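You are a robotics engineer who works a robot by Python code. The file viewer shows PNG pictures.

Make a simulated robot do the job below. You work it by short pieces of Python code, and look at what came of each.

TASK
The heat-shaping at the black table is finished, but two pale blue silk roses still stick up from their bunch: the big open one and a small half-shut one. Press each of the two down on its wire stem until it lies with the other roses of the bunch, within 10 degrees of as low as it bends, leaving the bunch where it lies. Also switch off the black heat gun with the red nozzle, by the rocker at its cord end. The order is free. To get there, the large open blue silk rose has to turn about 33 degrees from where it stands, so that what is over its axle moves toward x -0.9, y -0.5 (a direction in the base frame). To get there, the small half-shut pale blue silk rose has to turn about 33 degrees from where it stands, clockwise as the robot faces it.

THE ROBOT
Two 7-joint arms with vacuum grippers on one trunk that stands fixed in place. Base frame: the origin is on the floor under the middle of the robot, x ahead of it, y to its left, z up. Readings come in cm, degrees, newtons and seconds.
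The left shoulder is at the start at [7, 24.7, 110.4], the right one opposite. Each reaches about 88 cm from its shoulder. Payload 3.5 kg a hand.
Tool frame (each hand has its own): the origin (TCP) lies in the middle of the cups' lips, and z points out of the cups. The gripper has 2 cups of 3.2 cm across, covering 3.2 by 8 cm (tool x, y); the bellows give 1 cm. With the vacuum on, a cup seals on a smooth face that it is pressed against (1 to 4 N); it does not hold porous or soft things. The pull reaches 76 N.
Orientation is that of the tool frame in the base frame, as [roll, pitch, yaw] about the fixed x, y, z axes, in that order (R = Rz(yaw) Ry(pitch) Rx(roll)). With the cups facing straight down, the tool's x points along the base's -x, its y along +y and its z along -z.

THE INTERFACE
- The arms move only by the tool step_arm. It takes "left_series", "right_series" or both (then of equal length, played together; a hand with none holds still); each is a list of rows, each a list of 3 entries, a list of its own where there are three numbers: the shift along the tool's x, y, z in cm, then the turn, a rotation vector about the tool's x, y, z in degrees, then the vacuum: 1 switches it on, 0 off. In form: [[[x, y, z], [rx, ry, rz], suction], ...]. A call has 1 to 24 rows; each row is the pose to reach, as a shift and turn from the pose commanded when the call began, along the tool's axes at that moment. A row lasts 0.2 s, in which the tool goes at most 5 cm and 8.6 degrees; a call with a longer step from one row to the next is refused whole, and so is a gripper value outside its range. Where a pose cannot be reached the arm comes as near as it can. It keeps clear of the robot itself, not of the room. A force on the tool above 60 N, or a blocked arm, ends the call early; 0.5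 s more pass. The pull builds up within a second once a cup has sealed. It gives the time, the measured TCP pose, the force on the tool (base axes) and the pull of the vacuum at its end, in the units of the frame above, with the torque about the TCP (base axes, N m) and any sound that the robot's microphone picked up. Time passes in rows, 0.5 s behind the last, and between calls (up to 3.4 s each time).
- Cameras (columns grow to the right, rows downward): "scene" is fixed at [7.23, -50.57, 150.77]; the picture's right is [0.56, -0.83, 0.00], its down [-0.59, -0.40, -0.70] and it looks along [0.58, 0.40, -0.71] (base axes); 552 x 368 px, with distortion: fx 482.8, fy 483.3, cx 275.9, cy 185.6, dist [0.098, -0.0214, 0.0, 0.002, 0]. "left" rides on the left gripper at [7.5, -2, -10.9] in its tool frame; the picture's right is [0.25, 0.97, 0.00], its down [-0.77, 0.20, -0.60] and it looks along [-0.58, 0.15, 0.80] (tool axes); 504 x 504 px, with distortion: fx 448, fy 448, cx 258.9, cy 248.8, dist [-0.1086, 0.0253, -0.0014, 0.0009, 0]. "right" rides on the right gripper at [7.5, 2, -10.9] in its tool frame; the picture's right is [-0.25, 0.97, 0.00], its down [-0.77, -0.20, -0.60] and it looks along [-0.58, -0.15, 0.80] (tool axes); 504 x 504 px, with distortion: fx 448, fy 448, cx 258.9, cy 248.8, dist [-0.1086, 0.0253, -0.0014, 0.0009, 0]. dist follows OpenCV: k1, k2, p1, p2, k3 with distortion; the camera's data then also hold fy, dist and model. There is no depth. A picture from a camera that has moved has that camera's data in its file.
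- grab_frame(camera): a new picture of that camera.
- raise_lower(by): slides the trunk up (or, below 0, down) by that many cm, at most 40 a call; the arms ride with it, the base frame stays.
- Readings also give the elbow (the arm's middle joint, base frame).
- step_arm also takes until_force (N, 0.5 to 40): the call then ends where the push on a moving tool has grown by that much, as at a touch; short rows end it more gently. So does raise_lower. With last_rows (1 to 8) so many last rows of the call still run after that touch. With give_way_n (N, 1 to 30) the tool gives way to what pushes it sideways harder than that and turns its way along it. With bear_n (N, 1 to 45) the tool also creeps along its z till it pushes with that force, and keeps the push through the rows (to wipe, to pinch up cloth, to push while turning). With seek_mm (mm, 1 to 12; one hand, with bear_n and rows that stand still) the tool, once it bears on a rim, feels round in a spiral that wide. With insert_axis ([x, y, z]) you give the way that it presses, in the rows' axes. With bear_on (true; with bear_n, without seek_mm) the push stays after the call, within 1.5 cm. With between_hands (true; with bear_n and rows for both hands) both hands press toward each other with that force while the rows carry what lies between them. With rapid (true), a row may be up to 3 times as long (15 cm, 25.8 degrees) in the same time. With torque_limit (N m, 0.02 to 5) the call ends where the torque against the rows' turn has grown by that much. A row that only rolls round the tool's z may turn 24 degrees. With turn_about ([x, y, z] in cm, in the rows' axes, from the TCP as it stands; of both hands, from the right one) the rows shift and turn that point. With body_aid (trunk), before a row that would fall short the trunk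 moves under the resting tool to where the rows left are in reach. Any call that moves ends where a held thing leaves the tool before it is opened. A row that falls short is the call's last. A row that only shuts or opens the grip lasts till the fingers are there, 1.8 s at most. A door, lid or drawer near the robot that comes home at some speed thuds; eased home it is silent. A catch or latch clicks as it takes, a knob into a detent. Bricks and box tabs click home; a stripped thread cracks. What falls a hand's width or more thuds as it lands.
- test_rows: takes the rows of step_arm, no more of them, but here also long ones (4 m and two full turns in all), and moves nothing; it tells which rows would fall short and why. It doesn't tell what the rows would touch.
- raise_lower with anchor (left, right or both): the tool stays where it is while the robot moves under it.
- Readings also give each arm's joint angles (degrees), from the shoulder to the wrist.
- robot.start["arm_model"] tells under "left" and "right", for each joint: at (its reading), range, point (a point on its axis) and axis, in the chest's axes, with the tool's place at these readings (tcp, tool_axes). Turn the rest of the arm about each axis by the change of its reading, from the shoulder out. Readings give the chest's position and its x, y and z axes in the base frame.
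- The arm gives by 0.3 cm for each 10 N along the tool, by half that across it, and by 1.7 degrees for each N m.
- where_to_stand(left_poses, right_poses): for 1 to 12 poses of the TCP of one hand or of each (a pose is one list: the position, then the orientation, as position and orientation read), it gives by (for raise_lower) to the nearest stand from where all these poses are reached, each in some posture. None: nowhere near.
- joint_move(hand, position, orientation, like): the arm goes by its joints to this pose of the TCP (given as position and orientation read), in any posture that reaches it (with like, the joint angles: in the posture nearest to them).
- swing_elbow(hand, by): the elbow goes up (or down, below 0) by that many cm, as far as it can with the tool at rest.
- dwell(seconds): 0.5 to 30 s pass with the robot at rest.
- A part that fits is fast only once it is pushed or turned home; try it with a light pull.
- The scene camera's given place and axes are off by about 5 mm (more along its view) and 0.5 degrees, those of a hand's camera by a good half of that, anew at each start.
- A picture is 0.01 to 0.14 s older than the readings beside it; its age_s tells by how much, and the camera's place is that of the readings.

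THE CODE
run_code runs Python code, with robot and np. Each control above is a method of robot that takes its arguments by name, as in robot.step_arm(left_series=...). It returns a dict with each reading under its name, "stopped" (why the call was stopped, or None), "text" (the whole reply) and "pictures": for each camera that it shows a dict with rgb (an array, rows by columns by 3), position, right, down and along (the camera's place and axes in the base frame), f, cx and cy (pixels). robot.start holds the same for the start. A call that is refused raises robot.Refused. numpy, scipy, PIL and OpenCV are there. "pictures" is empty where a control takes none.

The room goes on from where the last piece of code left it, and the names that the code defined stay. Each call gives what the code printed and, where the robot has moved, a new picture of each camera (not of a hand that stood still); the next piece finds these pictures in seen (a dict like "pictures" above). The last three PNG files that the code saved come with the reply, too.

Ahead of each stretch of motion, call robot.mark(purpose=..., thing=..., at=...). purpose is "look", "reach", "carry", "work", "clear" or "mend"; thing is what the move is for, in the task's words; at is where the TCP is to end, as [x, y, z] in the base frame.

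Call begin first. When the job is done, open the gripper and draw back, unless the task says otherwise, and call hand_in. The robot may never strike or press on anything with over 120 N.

Request:
begin()

```text
The code runs in /workdir/runs/start0.
t: 0.0
left_position: [63.37, 11.46, 110.87]
left_orientation: [179.9, 0.0, 180.0]
left_wrist_force: [-0.5, 0.9, 0.5]
left_wrist_torque: [-0.03, 0.0, 0.02]
left_pull: 0.1
left_joint angles: [141.5, -7.7, 13.5, 66.9, 9.0, -73.8, 6.6]
left_elbow: [31.51, 19.38, 136.28]
right_position: [51.25, -37.57, 111.02]
right_orientation: [180.0, 0.0, -180.0]
right_wrist_force: [-0.3, 0.5, 0.2]
right_wrist_torque: [-0.02, 0.01, 0.02]
right_pull: 0.1
right_joint angles: [161.7, 9.9, -8.4, 97.7, 14.2, -61.8, -23.7]
right_elbow: [20.85, -31.44, 142.97]
trunk travel left (down, up): [-60.0, 24.0]
chest position: [-0.06, -0.08, 110.44]
chest axes: [[1.0, -0.0002, -0.0002], [0.0002, 1.0, 0.0001], [0.0002, -0.0001, 1.0]]
at 0 s; pictures: scene, right, left
```

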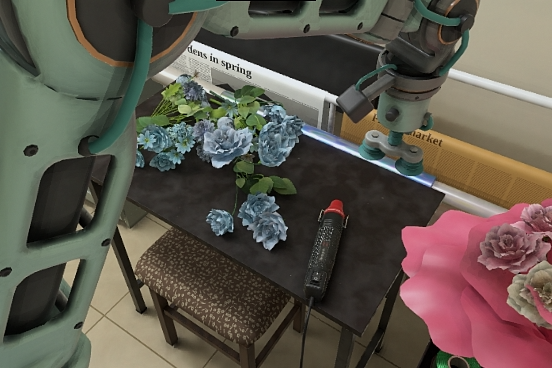

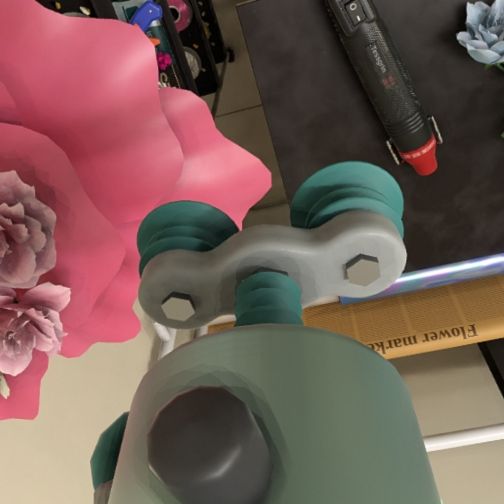

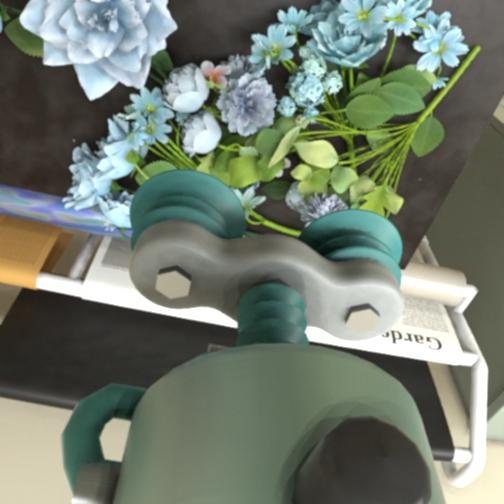

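```python
import cv2, numpy as np
from PIL import Image
print(robot.start.keys())
for k,v in robot.start['pictures'].items():
    print(k,{a:(b if a!='rgb' else b.shape) for a,b in v.items()})
print(robot.start['arm_model'])
P0=robot.start['pictures']
def sv(p,name,box=None,s=3):
    im=p['rgb']
    if box: im=im[box[1]:box[3],box[0]:box[2]]
    im=cv2.resize(im,None,fx=s,fy=s,interpolation=cv2.INTER_CUBIC)
    Image.fromarray(im).save(name)
sv(P0['scene'],'s.png',(120,50,380,320),4)
sv(P0['left'],'l.png',None,2)
sv(P0['right'],'r.png',(252,0,504,252),4)
```

```text
dict_keys(['stopped', 'text', 't', 'left_position', 'left_orientation', 'left_wrist_force', 'left_wrist_torque', 'left_pull', 'left_joint angles', 'left_elbow', 'right_position', 'right_orientation', 'right_wrist_force', 'right_wrist_torque', 'right_pull', 'right_joint angles', 'right_elbow', 'trunk travel left (down, up)', 'chest position', 'chest axes', 'pictures', 'arm_model'])
scene {'position': array([  7.23, -50.57, 150.77]), 'right': array([ 0.5607, -0.828 ,  0.    ]), 'down': array([-0.5872, -0.3977, -0.705 ]), 'along': array([ 0.5838,  0.3953, -0.7092]), 'f': 482.8, 'cx': 275.9, 'cy': 185.6, 'fy': 483.3, 'dist': array([ 0.098 , -0.0214,  0.    ,  0.002 ,  0.    ]), 'model': 'radial', 'age_s': 0.093, 'rgb': (368, 552, 3)}
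right {'position': array([ 43.57, -35.7 , 122.05]), 'right': array([ 0.2542,  0.9672, -0.0016]), 'down': array([ 0.7709, -0.2016,  0.6042]), 'along': array([ 0.584 , -0.1548, -0.7968]), 'f': 448.0, 'cx': 258.9, 'cy': 248.8, 'fy': 448.0, 'dist': array([-0.1086,  0.0253, -0.0014,  0.0009,  0.    ]), 'model': 'radial', 'age_s': 0.111, 'rgb': (504, 504, 3)}
left {'position': array([ 55.71,   9.46, 121.83]), 'right': array([-0.251 ,  0.968 ,  0.0015]), 'down': array([0.7713, 0.1991, 0.6046]), 'along': array([ 0.5849,  0.1529, -0.7966]), 'f': 448.0, 'cx': 258.9, 'cy': 248.8, 'fy': 448.0, 'dist': array([-0.1086,  0.0253, -0.0014,  0.0009,  0.    ]), 'model': 'radial', 'age_s': 0.094, 'rgb': (504, 504, 3)}
{'left': {'at': [141.49, -7.68, 13.49, 66.93, 8.99, -73.81, 6.64], 'range': [[-66.0, 170.0], [-23.0, 147.0], [-147.0, 147.0], [2.0, 144.0], [-84.0, 84.0], [-115.0, 115.0], [-172.0, 172.0]], 'point': [[6.98, 17.43, 0.01], [6.98, 24.68, 0.01], [13.59, 23.25, 8.32], [31.33, 19.19, 25.76], [55.85, 12.3, 21.69], [63.26, 11.44, 19.52], [63.26, 11.44, 14.02]], 'axis': [[0.0, -1.0, 0.0001], [-0.7826, 0.0001, 0.6225], [-0.6169, 0.1336, -0.7756], [0.2634, 0.9637, -0.0436], [0.2769, -0.0323, 0.9603], [-0.1159, -0.9933, 0.0], [0.0001, 0.0, 1.0]], 'slides': [False, False, False, False, False, False, False], 'tcp': [63.26, 11.44, 0.52], 'tool_axes': [[-1.0, 0.0002, 0.0001], [0.0002, 1.0, 0.0], [-0.0001, 0.0, -1.0]]}, 'right': {'at': [161.67, 9.91, -8.38, 97.74, 14.19, -61.82, -23.69], 'range': [[-66.0, 170.0], [-23.0, 147.0], [-147.0, 147.0], [2.0, 144.0], [-84.0, 84.0], [-115.0, 115.0], [-172.0, 172.0]], 'point': [[6.98, -17.41, 0.01], [6.98, -24.66, 0.01], [10.3, -26.5, 10.03], [20.94, -31.25, 32.38], [44.84, -34.89, 23.4], [51.12, -37.64, 19.73], [51.12, -37.64, 14.23]], 'axis': [[0.0, -1.0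, 0.0001], [0.9493, 0.0, -0.3144], [0.3097, -0.172, 0.9352], [0.1918, 0.9746, 0.1157], [-0.4323, 0.1898, -0.8815], [-0.402, -0.9157, 0.0], [0.0002, -0.0001, -1.0]], 'slides': [False, False, False, False, False, False, False], 'tcp': [51.12, -37.64, 0.73], 'tool_axes': [[-1.0, 0.0002, -0.0002], [0.0002, 1.0, -0.0001], [0.0002, -0.0001, -1.0]]}}
at 0 s; pictures: s.png, l.png, r.png
```

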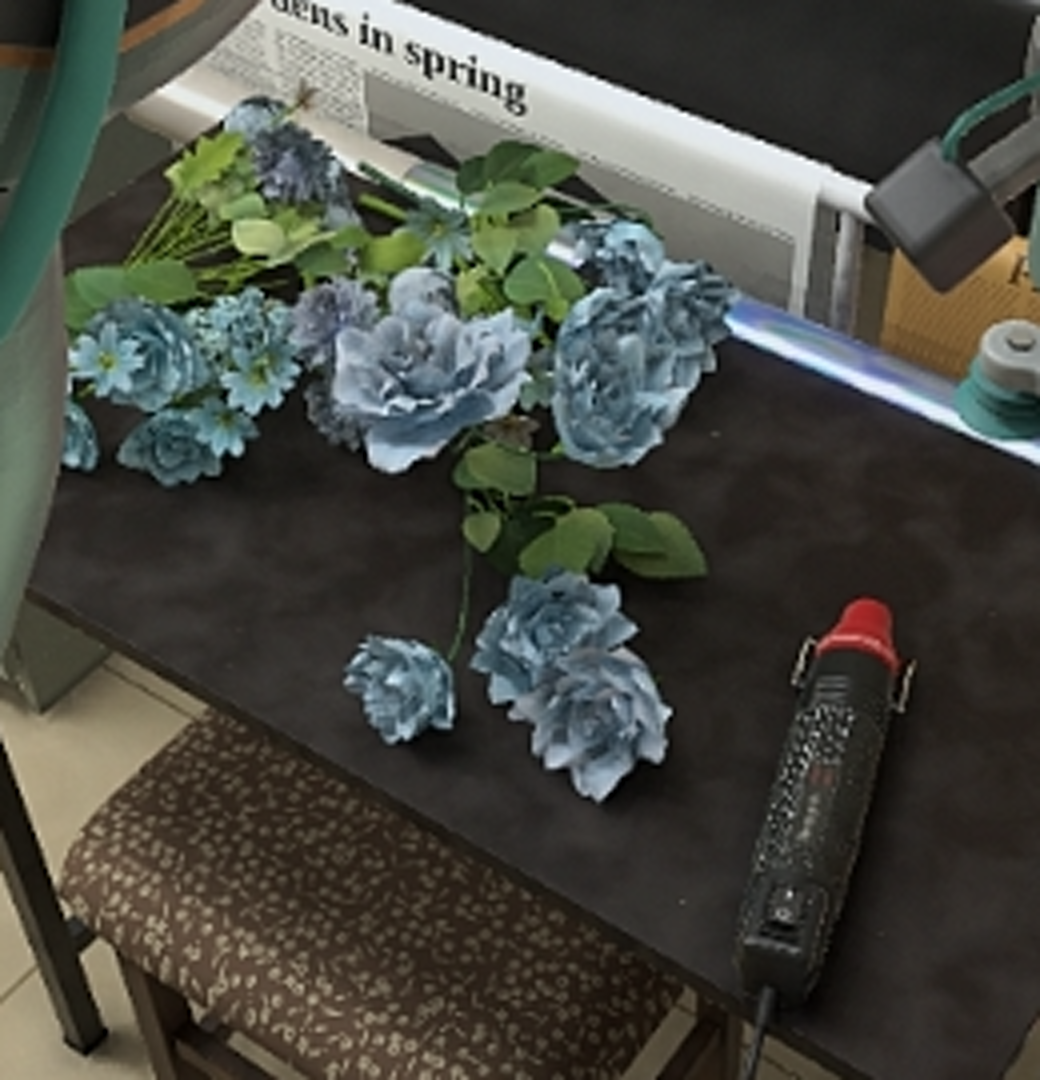

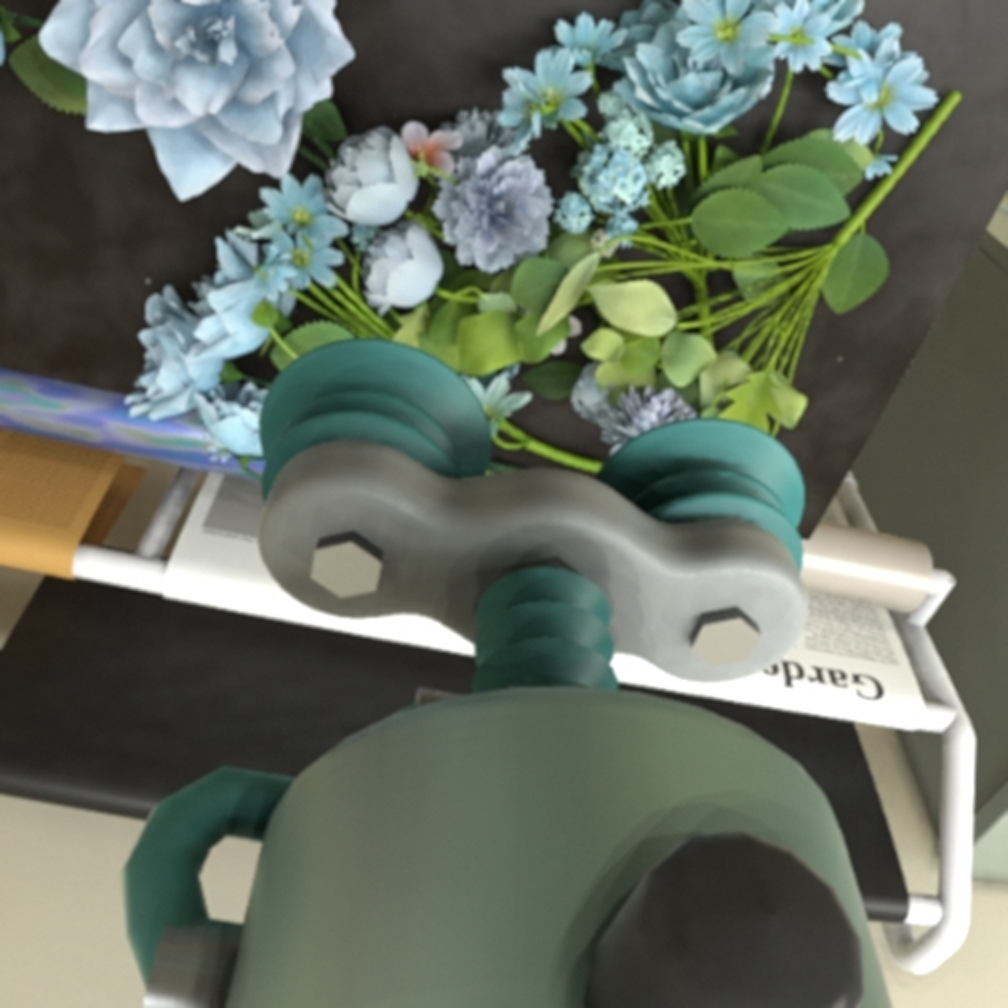

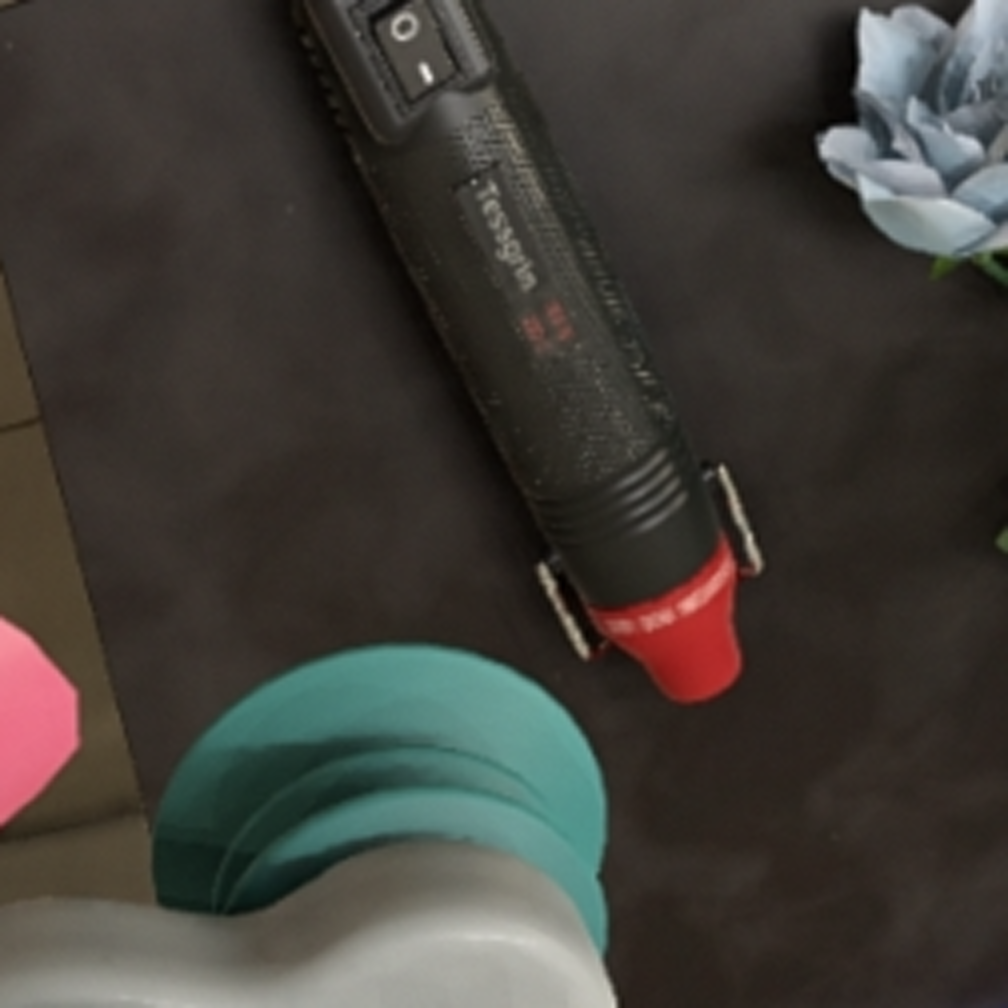

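```python
def ray(p,uv):
    K=np.array([[p['f'],0,p['cx']],[0,p['fy'],p['cy']],[0,0,1]])
    x=cv2.undistortPointsIter(np.array([[uv]],float),K,np.array(p['dist'],float),None,None,(3,100,1e-10))[0,0]
    d=x[0]*p['right']+x[1]*p['down']+p['along']
    return np.array(p['position'],float),d/np.linalg.norm(d)
def proj(p,X):
    X=np.atleast_2d(np.array(X,float))-p['position']
    C=np.stack([X@p['right'],X@p['down'],X@p['along']],1)
    K=np.array([[p['f'],0,p['cx']],[0,p['fy'],p['cy']],[0,0,1]])
    return cv2.projectPoints(C,np.zeros(3),np.zeros(3),K,np.array(p['dist'],float))[0][:,0]
def tri(*obs):
    A=np.zeros((3,3));b=np.zeros(3);R=[]
    for p,uv in obs:
        o,d=ray(p,uv);M=np.eye(3)-np.outer(d,d);A+=M;b+=M@o;R.append((o,M))
    X=np.linalg.solve(A,b)
    return X.round(2),[round(float(np.linalg.norm(M@(X-o))),2) for o,M in R]
def onz(p,uv,z):
    o,d=ray(p,uv);return (o+d*(z-o[2])/d[2]).round(2)
S,L,Rr=P0['scene'],P0['left'],P0['right']
def s4(x,y): return (120+(x+.5)/4-.5,50+(y+.5)/4-.5)
def r4(x,y): return (252+(x+.5)/4-.5,(y+.5)/4-.5)
print('big',tri((S,s4(420,358)),(L,(103,18))))
print('O',tri((S,s4(787,915)),(Rr,r4(404,25))))
print('I',tri((S,s4(791,895)),(Rr,r4(425,73))))
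print('nozzle',tri((S,s4(868,603)),(Rr,r4(712,695))))
print('red text',tri((S,s4(820,775)),(Rr,r4(547,328))))
print('speck',tri((S,s4(683,902)),(Rr,r4(290,209))))
print('speck2',tri((S,s4(715,434)),(L,(74,141))))
print('daisy',tri((S,s4(258,377)),(L,(273,49))))
print('table corner',tri((S,(361,336)),(Rr,(236,6))))
sv(S,'s.png',(180,90,310,260),8)
sv(S,'s2.png',(290,190,370,310),8)
sv(Rr,'r.png',(320,0,400,60),12)
```

```text
big (array([63.67,  0.25, 88.27]), [0.12, 0.12])
O (array([ 51.41, -29.29,  78.86]), [0.05, 0.05])
I (array([ 52.53, -28.91,  78.69]), [0.1, 0.1])
nozzle (array([ 69.88, -23.3 ,  78.89]), [0.21, 0.21])
red text (array([ 58.75, -26.86,  79.17]), [0.18, 0.18])
speck (array([ 50.97, -29.32,  81.63]), [4.51, 4.51])
speck2 (array([81.79, -6.44, 72.96]), [0.19, 0.19])
daisy (array([64.47, 13.04, 80.44]), [0.03, 0.03])
table corner (array([ 49.66, -39.71,  72.42]), [0.09, 0.09])
at 0 s; pictures: s.png, s2.png, r.png
```

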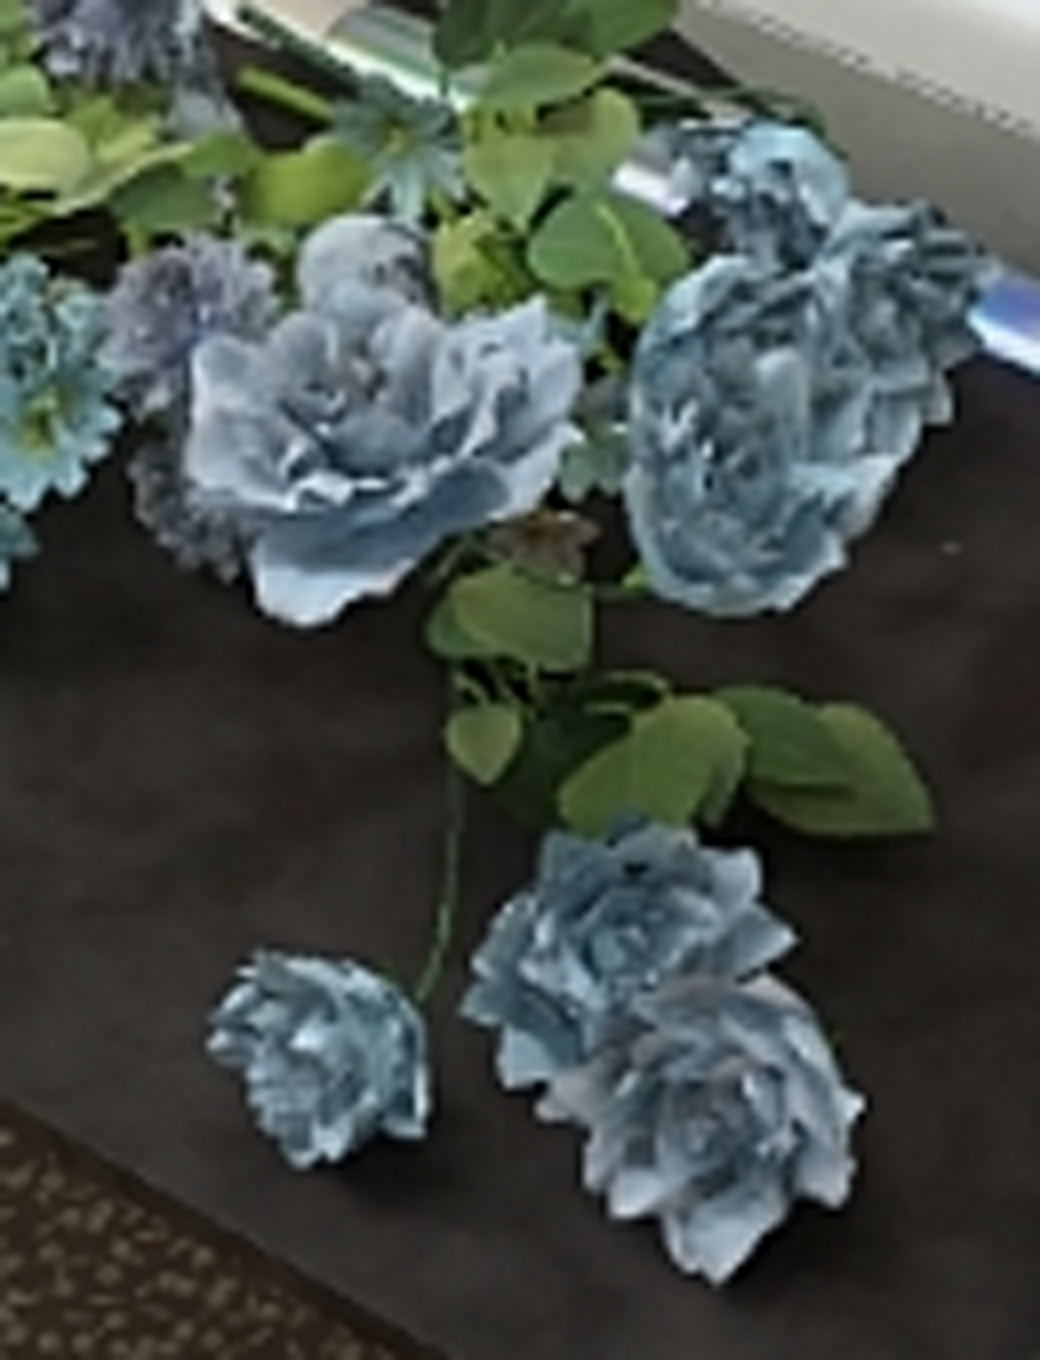

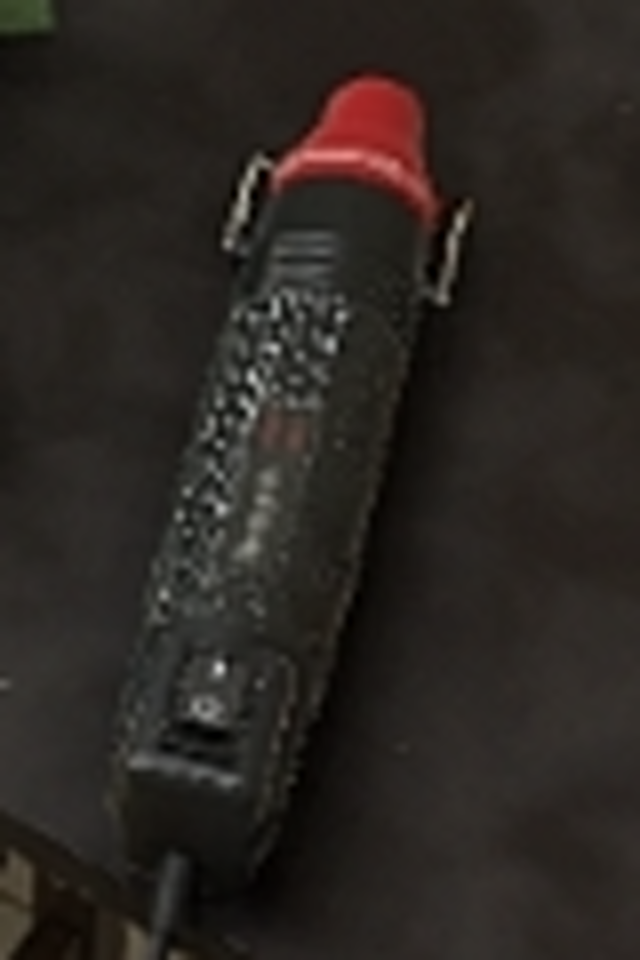

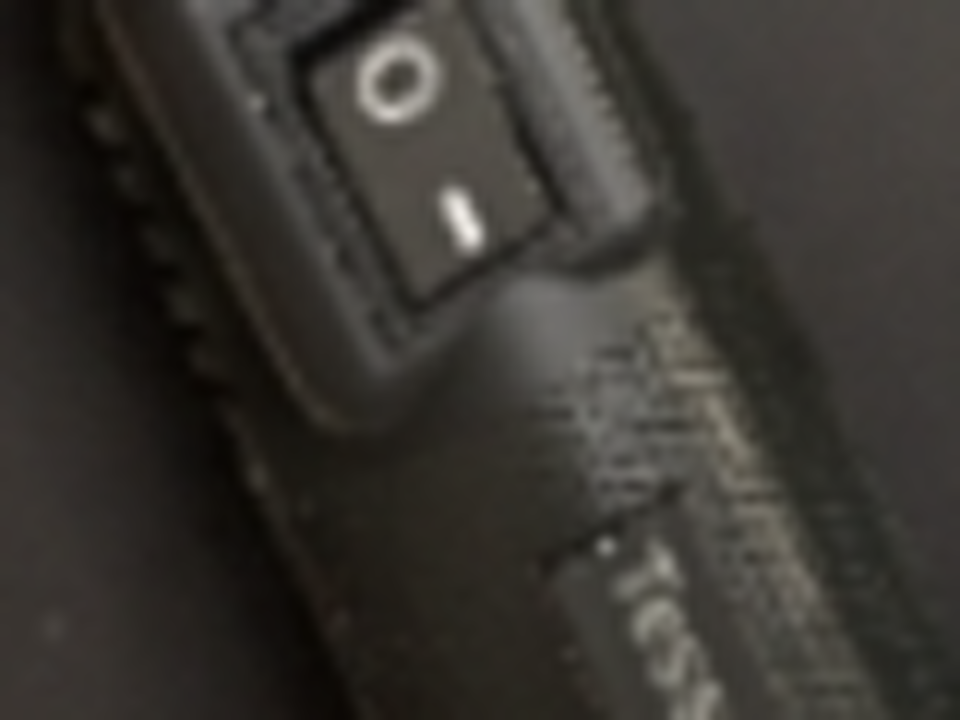

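```python
def s8(x,y): return (180+(x+.5)/8-.5,90+(y+.5)/8-.5)
for uv in [(361,336),s4(30,590),s4(400,815),s4(740,1005),(444,195)]:
    print('edge',onz(S,uv,72.8))
for z in (76,79,82,85,88,91): print('small',onz(S,s8(320,1060),z),'stem top',onz(S,s8(420,1000),z),'stem low',onz(S,s8(455,700),z))
for z in (76,79,82): print('r1',onz(S,s8(630,930),z),'r2',onz(S,s8(730,1120),z), 'r3',onz(S,s8(720,450),z))
for z in (76,79,82): print('right rose',onz(Rr,(498,25),z))
print(tri((S,s8(735,1120)),(Rr,(499,24))))
sv(L,'l.png',(0,0,250,250),4)
sv(Rr,'r.png',(380,0,504,250),4)
```

```text
edge [ 49.4  -39.69  72.8 ]
edge [50.02 18.09 72.8 ]
edge [49.36 -8.49 72.8 ]
edge [ 49.73 -28.14  72.8 ]
edge [ 89.78 -39.44  72.8 ]
small [53.74 -5.27 76.  ] stem top [56.76 -6.13 76.  ] stem low [66.07 -0.13 76.  ]
small [51.88 -7.09 79.  ] stem top [54.77 -7.91 79.  ] stem low [63.71 -2.16 79.  ]
small [50.01 -8.91 82.  ] stem top [52.78 -9.69 82.  ] stem low [61.35 -4.18 82.  ]
small [ 48.14 -10.72  85.  ] stem top [ 50.8  -11.48  85.  ] stem low [58.99 -6.21 85.  ]
small [ 46.28 -12.54  88.  ] stem top [ 48.81 -13.26  88.  ] stem low [56.63 -8.23 88.  ]
small [ 44.41 -14.36  91.  ] stem top [ 46.82 -15.04  91.  ] stem low [ 54.27 -10.25  91.  ]
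r1 [61.77 -9.19 76.  ] r2 [ 57.95 -15.    76.  ] r3 [78.96 -0.18 76.  ]
r1 [ 59.58 -10.85  79.  ] r2 [ 55.91 -16.43  79.  ] r3 [76.08 -2.2  79.  ]
r1 [ 57.39 -12.51  82.  ] r2 [ 53.88 -17.85  82.  ] r3 [73.21 -4.22 82.  ]
right rose [ 56.82 -15.23  76.  ]
right rose [ 55.96 -16.57  79.  ]
right rose [ 55.09 -17.9   82.  ]
(array([ 55.82, -16.61,  79.25]), [0.03, 0.03])
at 0 s; pictures: l.png, r.png
```

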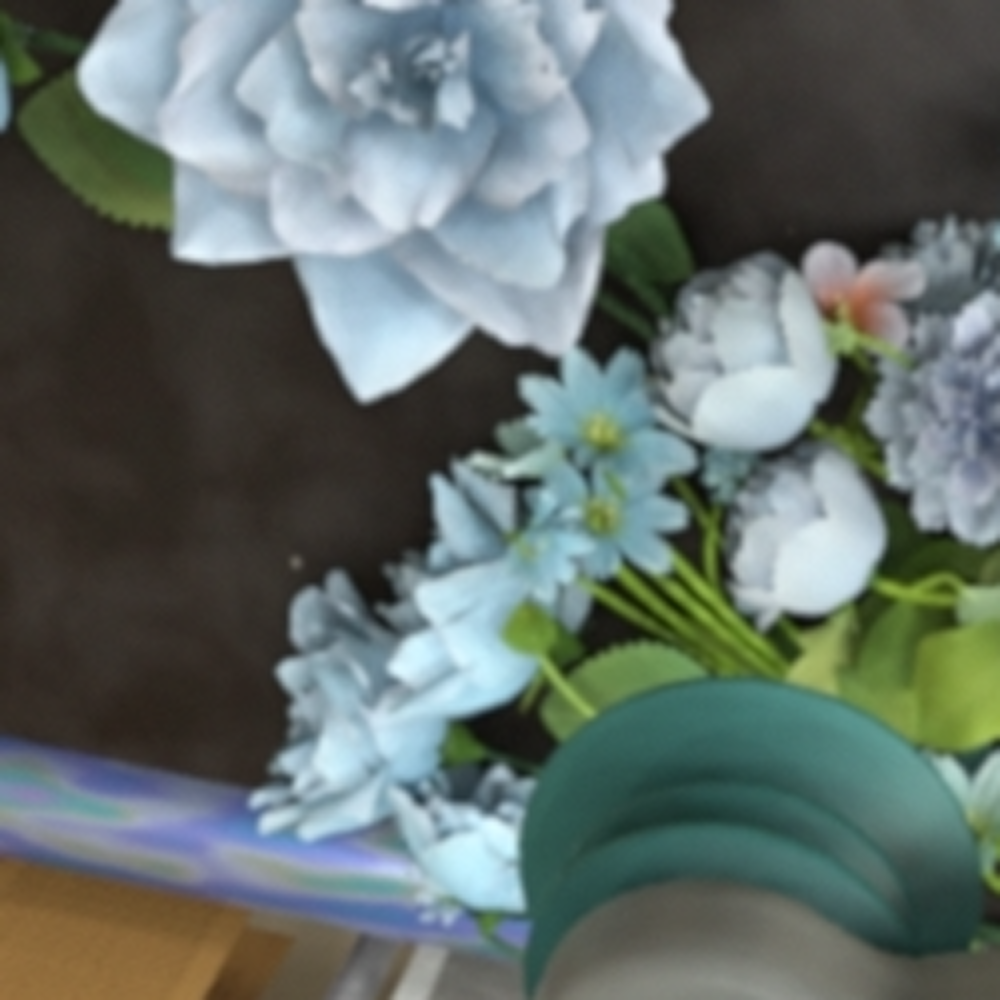

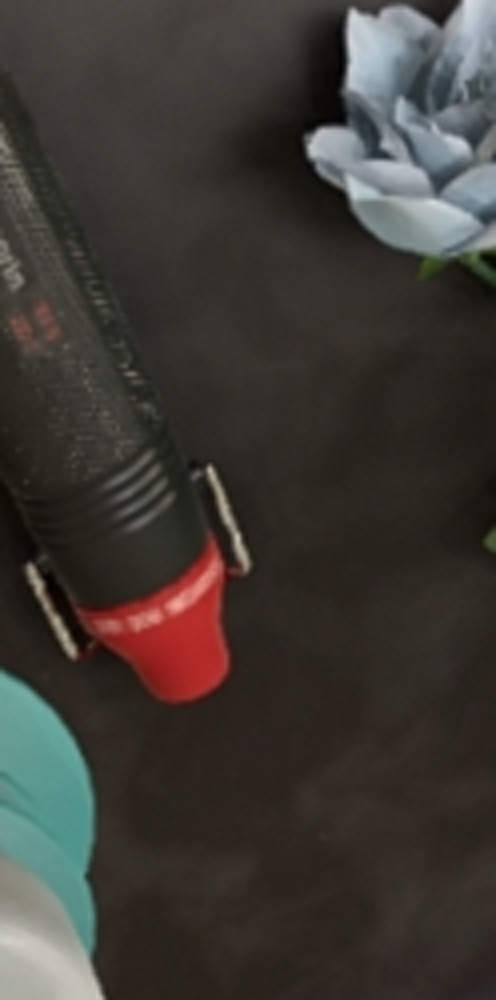

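```python
from scipy.spatial.transform import Rotation as Rot, Slerp
def Rof(o): return Rot.from_euler('xyz',o,degrees=True).as_matrix()
MOUNT={'left':np.array([7.5,-2,-10.9]),'right':np.array([7.5,2,-10.9])}
def camR(p): return np.stack([p['right'],p['down'],p['along']],1)
MR={h:Rof(robot.start[h+'_orientation']).T@camR(P0[h]) for h in('left','right')}
print(MR)
def toolpose(p,h):
    R=camR(p)@MR[h].T
    return p['position']-R@MOUNT[h],R
def overlay(p,pts,name,box=None,s=3,cols=None):
    im=p['rgb'];x0=y0=0
    if box: im=im[box[1]:box[3],box[0]:box[2]];x0,y0=box[:2]
    im=cv2.resize(im,None,fx=s,fy=s,interpolation=cv2.INTER_CUBIC).copy()
    for i,(u,v) in enumerate(proj(p,pts)):
        cv2.circle(im,(int(round((u-x0+.5)*s-.5)),int(round((v-y0+.5)*s-.5))),2,(255,0,0) if cols is None else cols[i],-1)
    Image.fromarray(im).save(name)
th=np.linspace(0,2*np.pi,48,endpoint=False)
lips=np.array([[1.6*np.cos(t),s*2.4+1.6*np.sin(t),0] for s in(-1,1) for t in th])
for h in('left','right'):
    t,R=toolpose(P0[h],h);print(h,t)
    overlay(P0[h],t+lips@R.T,h+'.png',(110,140,430,350),4)
print('pink tip',tri((S,(402,232)),(Rr,(271,190))))
```

```text
{'left': array([[ 2.51000000e-01, -7.71300000e-01, -5.84900000e-01],
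       [ 9.68001144e-01,  2.00154922e-01,  1.51509439e-01],
       [ 1.89480143e-04, -6.04251584e-01,  7.96865647e-01]]), 'right': array([[-0.2542, -0.7709, -0.584 ],
       [ 0.9672, -0.2016, -0.1548],
       [ 0.0016, -0.6042,  0.7968]])}
left [ 63.20993443  11.47902404 110.93246151]
right [ 51.0691777  -37.69971624 111.15085835]
pink tip (array([ 62.11, -39.3 ,  88.06]), [0.51, 0.51])
at 0 s; pictures: left.png, right.png
```

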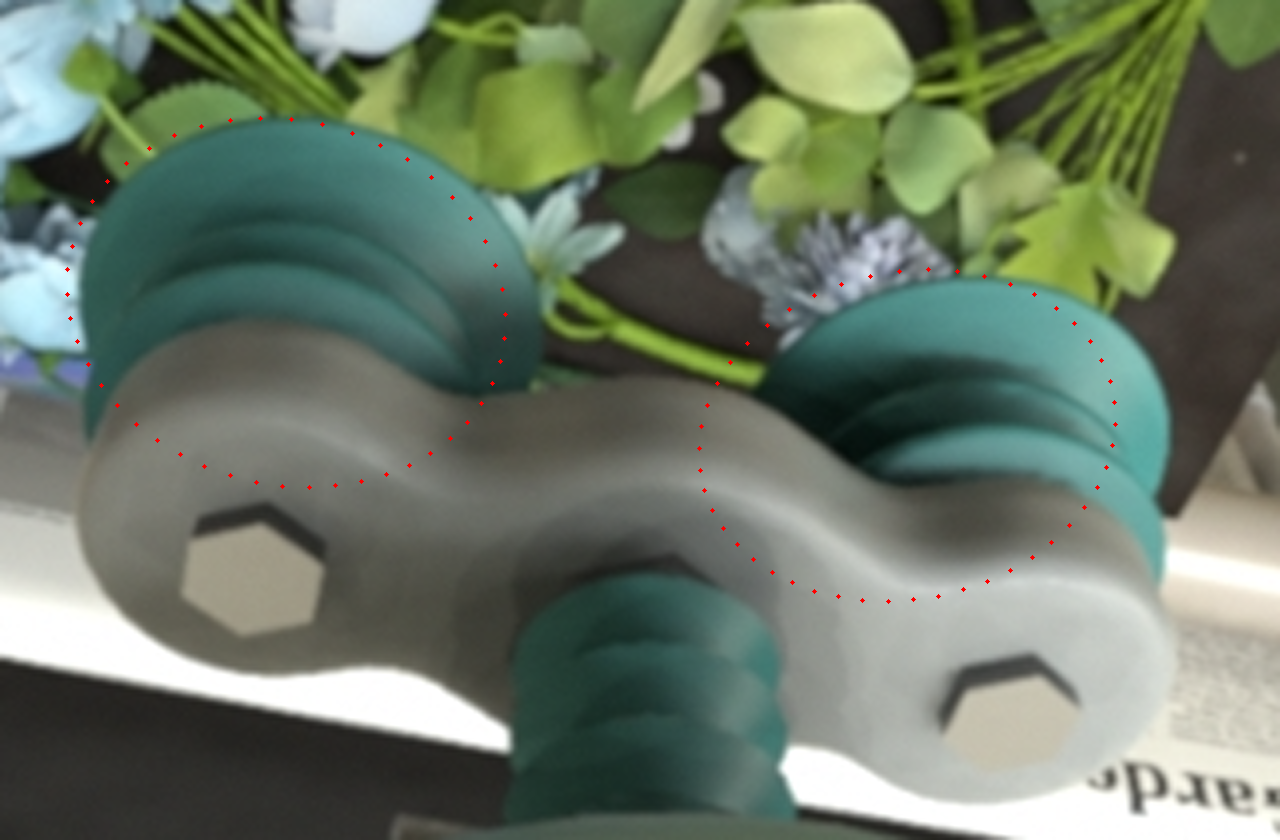

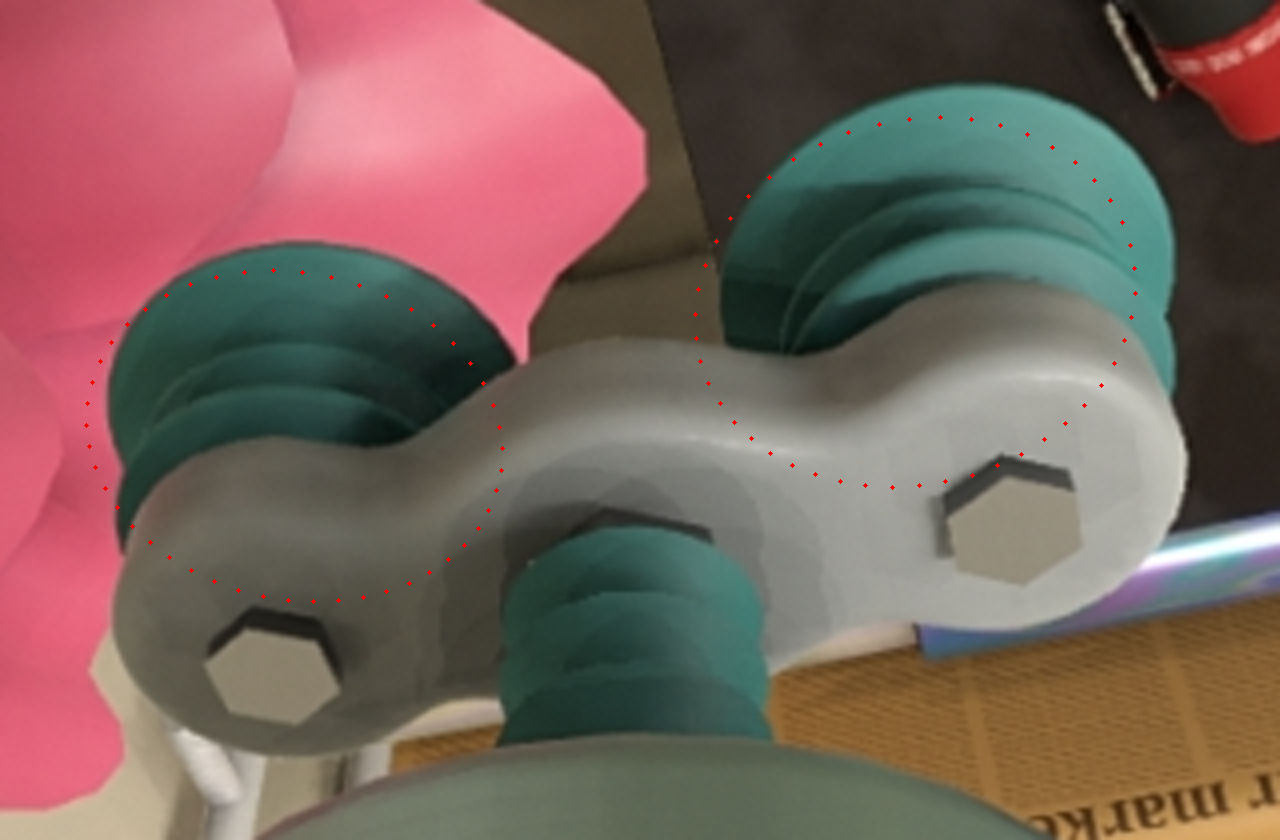

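```python
from scipy.optimize import least_squares
def q4(pts): return np.array([(110+(x+.5)/4-.5,140+(y+.5)/4-.5) for x,y in pts])
obs={'right':{-1:q4([(108,400),(125,330),(170,282),(230,250),(300,240),(370,250),(440,285),(490,328),(515,360)]),
              1:q4([(720,290),(735,225),(780,165),(850,115),(920,88),(975,83),(1040,92),(1110,128),(1155,180),(1175,250)])},
     'left':{-1:q4([(80,295),(95,230),(140,170),(210,128),(285,116),(360,126),(440,163),(500,215),(535,280),(543,335)]),
             1:q4([(760,385),(800,335),(870,295),(930,279),(985,276),(1050,287),(1110,318),(1150,365),(1170,425)])}}
DM={}
tt=np.linspace(0,2*np.pi,2000)
for h in('left','right'):
    t,R=toolpose(P0[h],h)
    def res(x):
        p=dict(P0[h]);p['position']=P0[h]['position']+R@x[:3];out=[]
        for s in(-1,1):
            c=proj(p,t+np.stack([1.6*np.cos(tt),s*2.4+1.6*np.sin(tt),0*tt],1)@R.T)
            out+=[np.min(np.linalg.norm(c-o,axis=1)) for o in obs[h][s]]
        return out
    r=least_squares(res,[0,-.2,0.1],diff_step=1e-2,x_scale=.1);DM[h]=r.x;print(h,r.x,np.round(r.fun,1))
def fix(p,h):
    t,R=toolpose(p,h);q=dict(p);q['position']=p['position']+R@DM[h];return q
print(tri((S,s4(787,915)),(fix(Rr,'right'),r4(404,25))))
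def Rdir(yaw,back):
    # cups down, camera on the robot's side, yawed; tool z leaned 'back' degrees toward the camera side
    return (Rot.from_euler('z',yaw,degrees=True)*Rot.from_euler('y',back,degrees=True)).as_matrix()@np.diag([-1,1,-1.])
CMD={h:list(toolpose(P0[h],h)) for h in('left','right')}
def rows_for(h,poses):
    t0,R0=CMD[h]
    return [[list(map(float,R0.T@(t-t0))),list(map(float,Rot.from_matrix(R0.T@R).as_rotvec(degrees=True))),0] for t,R in poses]
def line(h,t1,R1=None,n=10,ease=True,start=None):
    t0,R0=start or CMD[h]
    if R1 is None:R1=R0
    sl=Slerp([0,1],Rot.from_matrix([R0,R1]));u=np.arange(1,n+1)/n
    if ease:u=.5*u+.5*(u*u*(3-2*u))
    return [(t0+(np.array(t1)-t0)*a,sl(min(a,1)).as_matrix()) for a in u]
def go(h,poses,**k):
    r=robot.step_arm(**{h+'_series':rows_for(h,poses)},**k);print(r['text'])
    if r['stopped'] is None: CMD[h]=[np.array(poses[-1][0]),poses[-1][1]]
    else: CMD[h]=list(toolpose(r['pictures'][h],h)) if h in r['pictures'] else [np.array(r[h+'_position']),Rof(r[h+'_orientation'])]
    return r
Rg=Rdir(18,14);print(Rg)
O=np.array([51.3,-29.45,78.8])
tip=np.array([-1.6,-2.4,0])
tg=O-Rg@tip;print(tg, tg-Rg[:,2]*12)
print(robot.test_rows(right_series=rows_for('right',[(tg-Rg[:,2]*12,Rg),(tg+Rg[:,2]*1.5,Rg)]))['text'])
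```

```text
left [-0.27658644 -0.19322094  0.41821671] [0.8 0.1 0.2 0.4 0.2 0.  0.3 0.3 0.7 1.2 0.2 0.9 0.3 0.1 0.3 0.5 0.6 0.6
 0.7]
right [-0.20246382 -0.27041054  0.02965444] [0.3 0.4 0.8 0.1 0.1 0.2 0.6 0.3 0.7 1.4 1.2 0.1 0.3 0.3 0.2 0.2 0.1 0.4
 1. ]
(array([ 51.6 , -29.38,  78.62]), [0.21, 0.21])
[[-0.92280607 -0.30901699 -0.2300814 ]
 [-0.29983787  0.95105652 -0.07475798]
 [ 0.2419219   0.         -0.97029573]]
[ 49.0818695  -27.64720495  79.18707503] [ 51.84284624 -26.75010923  90.83062375]
every row is in reach
at 0 s; pictures: scene
```

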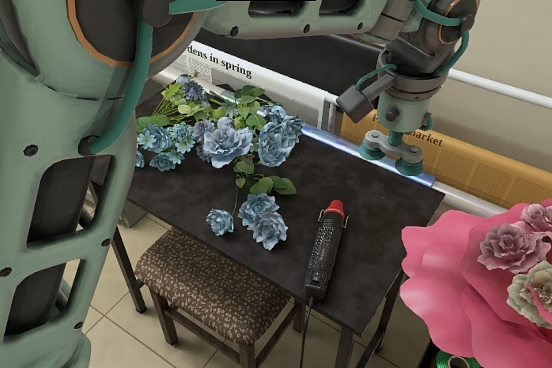

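```python
w=tg-Rg[:,2]*13
robot.mark(purpose='reach',thing='rocker of the heat gun',at=list(map(float,w)))
r=go('right',line('right',w,Rg,n=9))
R1=r['pictures']['right'];S1=r['pictures']['scene']
print(toolpose(R1,'right'),w)
u=proj(fix(R1,'right'),[O])[0];print(u)
b=(int(u[0])-50,int(u[1])-50,int(u[0])+50,int(u[1])+50);print(b)
sv(R1,'r.png',b,10)
```

```text
t: 2.3
left_position: [63.39, 11.45, 110.86]
left_orientation: [179.9, 0.0, 180.0]
left_wrist_force: [-0.5, 0.2, -0.3]
left_wrist_torque: [-0.01, 0.0, 0.0]
left_pull: 0.0
left_joint angles: [141.4, -7.7, 13.5, 66.9, 9.0, -73.8, 6.6]
left_elbow: [31.36, 19.11, 135.84]
right_position: [52.2, -26.5, 91.84]
right_orientation: [-180.0, -13.8, -162.0]
right_wrist_force: [0.0, 0.2, -0.3]
right_wrist_torque: [0.01, -0.01, 0.02]
right_pull: 0.0
right_joint angles: [137.3, 1.0, 2.4, 99.2, 10.2, -51.0, -23.8]
right_elbow: [33.59, -25.18, 134.61]
right joints allow a turn about the tool's z of: [220.0, -170.0]
trunk travel left (down, up): [-60.0, 24.0]
chest position: [-0.06, -0.08, 110.44]
chest axes: [[1.0, 0.0, -0.0002], [0.0, 1.0, 0.0001], [0.0002, -0.0001, 1.0]]
Traceback (most recent call last):
  File "code6", line 5, in <module>
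    R1=r['pictures']['right'];S1=r['pictures']['scene']
       ~~~~~~~~~~~~~^^^^^^^^^
KeyError: 'right'
at 2 s; pictures: scene, right
```

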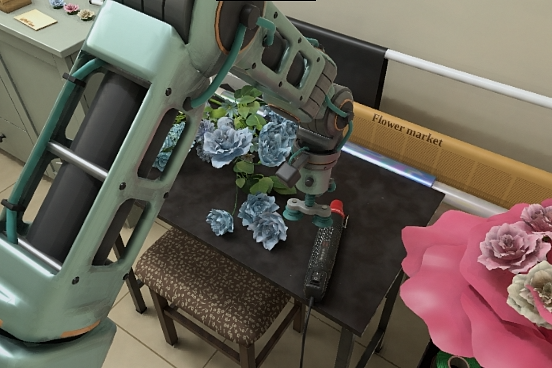

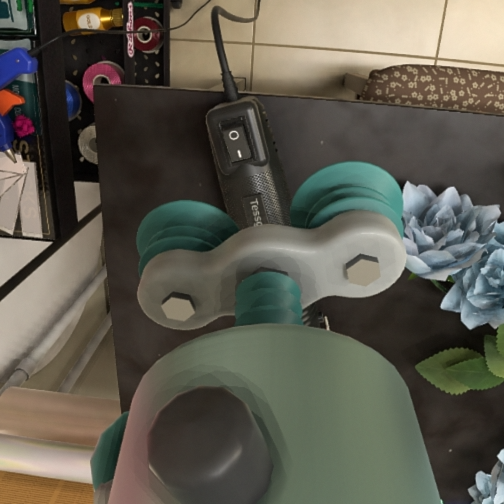

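```python
R1=seen['right'];S1=seen['scene']
print(toolpose(R1,'right'),w)
u=proj(fix(R1,'right'),[O])[0];print(u)
b=(185,85,285,185)
sv(R1,'r.png',b,10)
```

```text
(array([ 52.12356572, -26.61604734,  91.78660561]), array([[-0.92342715, -0.30962448, -0.22673274],
       [-0.30098178,  0.95089212, -0.07262628],
       [ 0.23798139,  0.00118044, -0.97120854]])) [ 52.07292763 -26.67535125  91.80091947]
[227.04446814 126.55521204]
at 2 s; pictures: r.png
```

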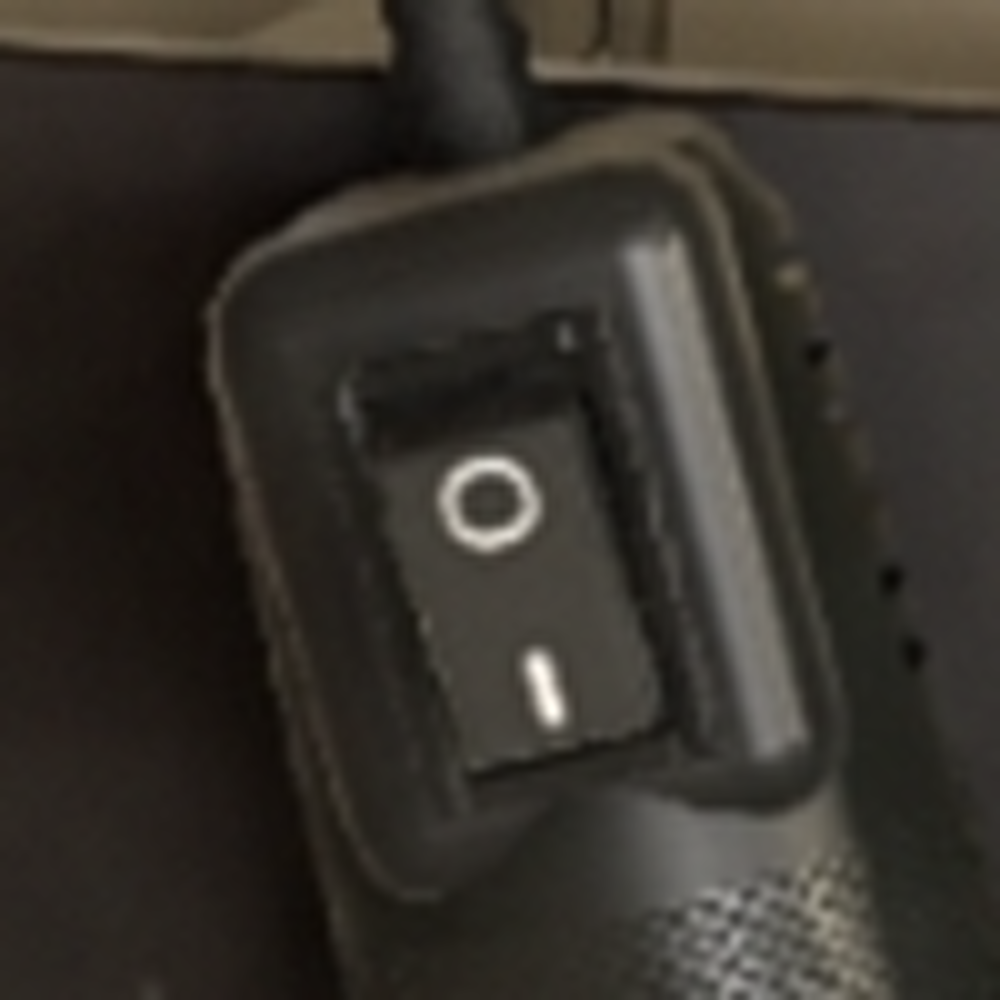

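```python
def bx(b,s): return lambda x,y:(b[0]+(x+.5)/s-.5,b[1]+(y+.5)/s-.5)
f1=bx((185,85),10);f0=bx((320,0),12);fs=bx((290,190),8)
A=fix(Rr,'right');B=fix(R1,'right')
for n,a,b_,c in [('O',f0(398,78),f1(489,502),fs(205,707)),('I',f0(461,220),f1(546,687),fs(219,667)),('cornerIL',f0(420,300),f1(468,772),None),('cornerIR',f0(553,215),f1(662,715),None),('cornerOL',f0(308,68),f1(382,462),None)]:
    print(n,tri((A,a),(B,b_)), tri((S,c),(B,b_)) if c else '', tri((S,c),(A,a),(B,b_)) if c else '')
print('corner',tri((A,(236,6)),(B,(93,85))),tri((S,(361,336)),(B,(93,85))))
for z in (78.3,78.8,79.3):print(onz(B,f1(489,502),z),onz(B,f1(546,687),z))
```

```text
O (array([ 52.06, -29.29,  76.73]), [0.03, 0.03]) (array([ 51.69, -29.  ,  78.49]), [0.13, 0.13]) (array([ 51.74, -29.17,  78.31]), [0.31, 0.35, 0.08])
I (array([ 53.25, -28.92,  76.42]), [0.01, 0.01]) (array([ 52.77, -28.67,  78.43]), [0.08, 0.08]) (array([ 52.85, -28.84,  78.22]), [0.28, 0.36, 0.09])
cornerIL (array([ 53.73, -29.35,  76.68]), [0.04, 0.04])  
cornerIR (array([ 53.39, -28.19,  76.33]), [0.01, 0.01])  
cornerOL (array([ 51.85, -29.95,  76.71]), [0.05, 0.05])  
corner (array([ 50.04, -40.13,  71.58]), [0.04, 0.04]) (array([ 49.88, -39.72,  72.24]), [0.19, 0.19])
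[ 51.82 -29.12  78.3 ] [ 52.86 -28.74  78.3 ]
[ 51.73 -29.07  78.8 ] [ 52.75 -28.7   78.8 ]
[ 51.64 -29.02  79.3 ] [ 52.64 -28.65  79.3 ]
at 2 s; pictures: none, as the robot has not moved
```

```python
tA,RA=toolpose(Rr,'right');tB,RB=toolpose(R1,'right')
for uv in [q4([(275,672)])[0],q4([(1014,530)])[0]]:
    o,d=ray(A,uv);o=RA.T@(o-tA);d=RA.T@d
    print('bolt',o-d*o[0]/d[0])
bol=np.array([[0,-2.4,-2.9],[0,2.4,-2.9]])
overlay(S,tA+np.vstack([lips,bol])@RA.T,'s.png',(350,115,440,185),12)
overlay(S1,tB+np.vstack([lips,bol])@RB.T,'s2.png',(270,180,360,250),12)
```

```text
bolt [-8.88178420e-16 -2.33486295e+00 -2.69770967e+00]
bolt [ 0.          2.37942038 -2.70257367]
at 2 s; pictures: s.png, s2.png
```

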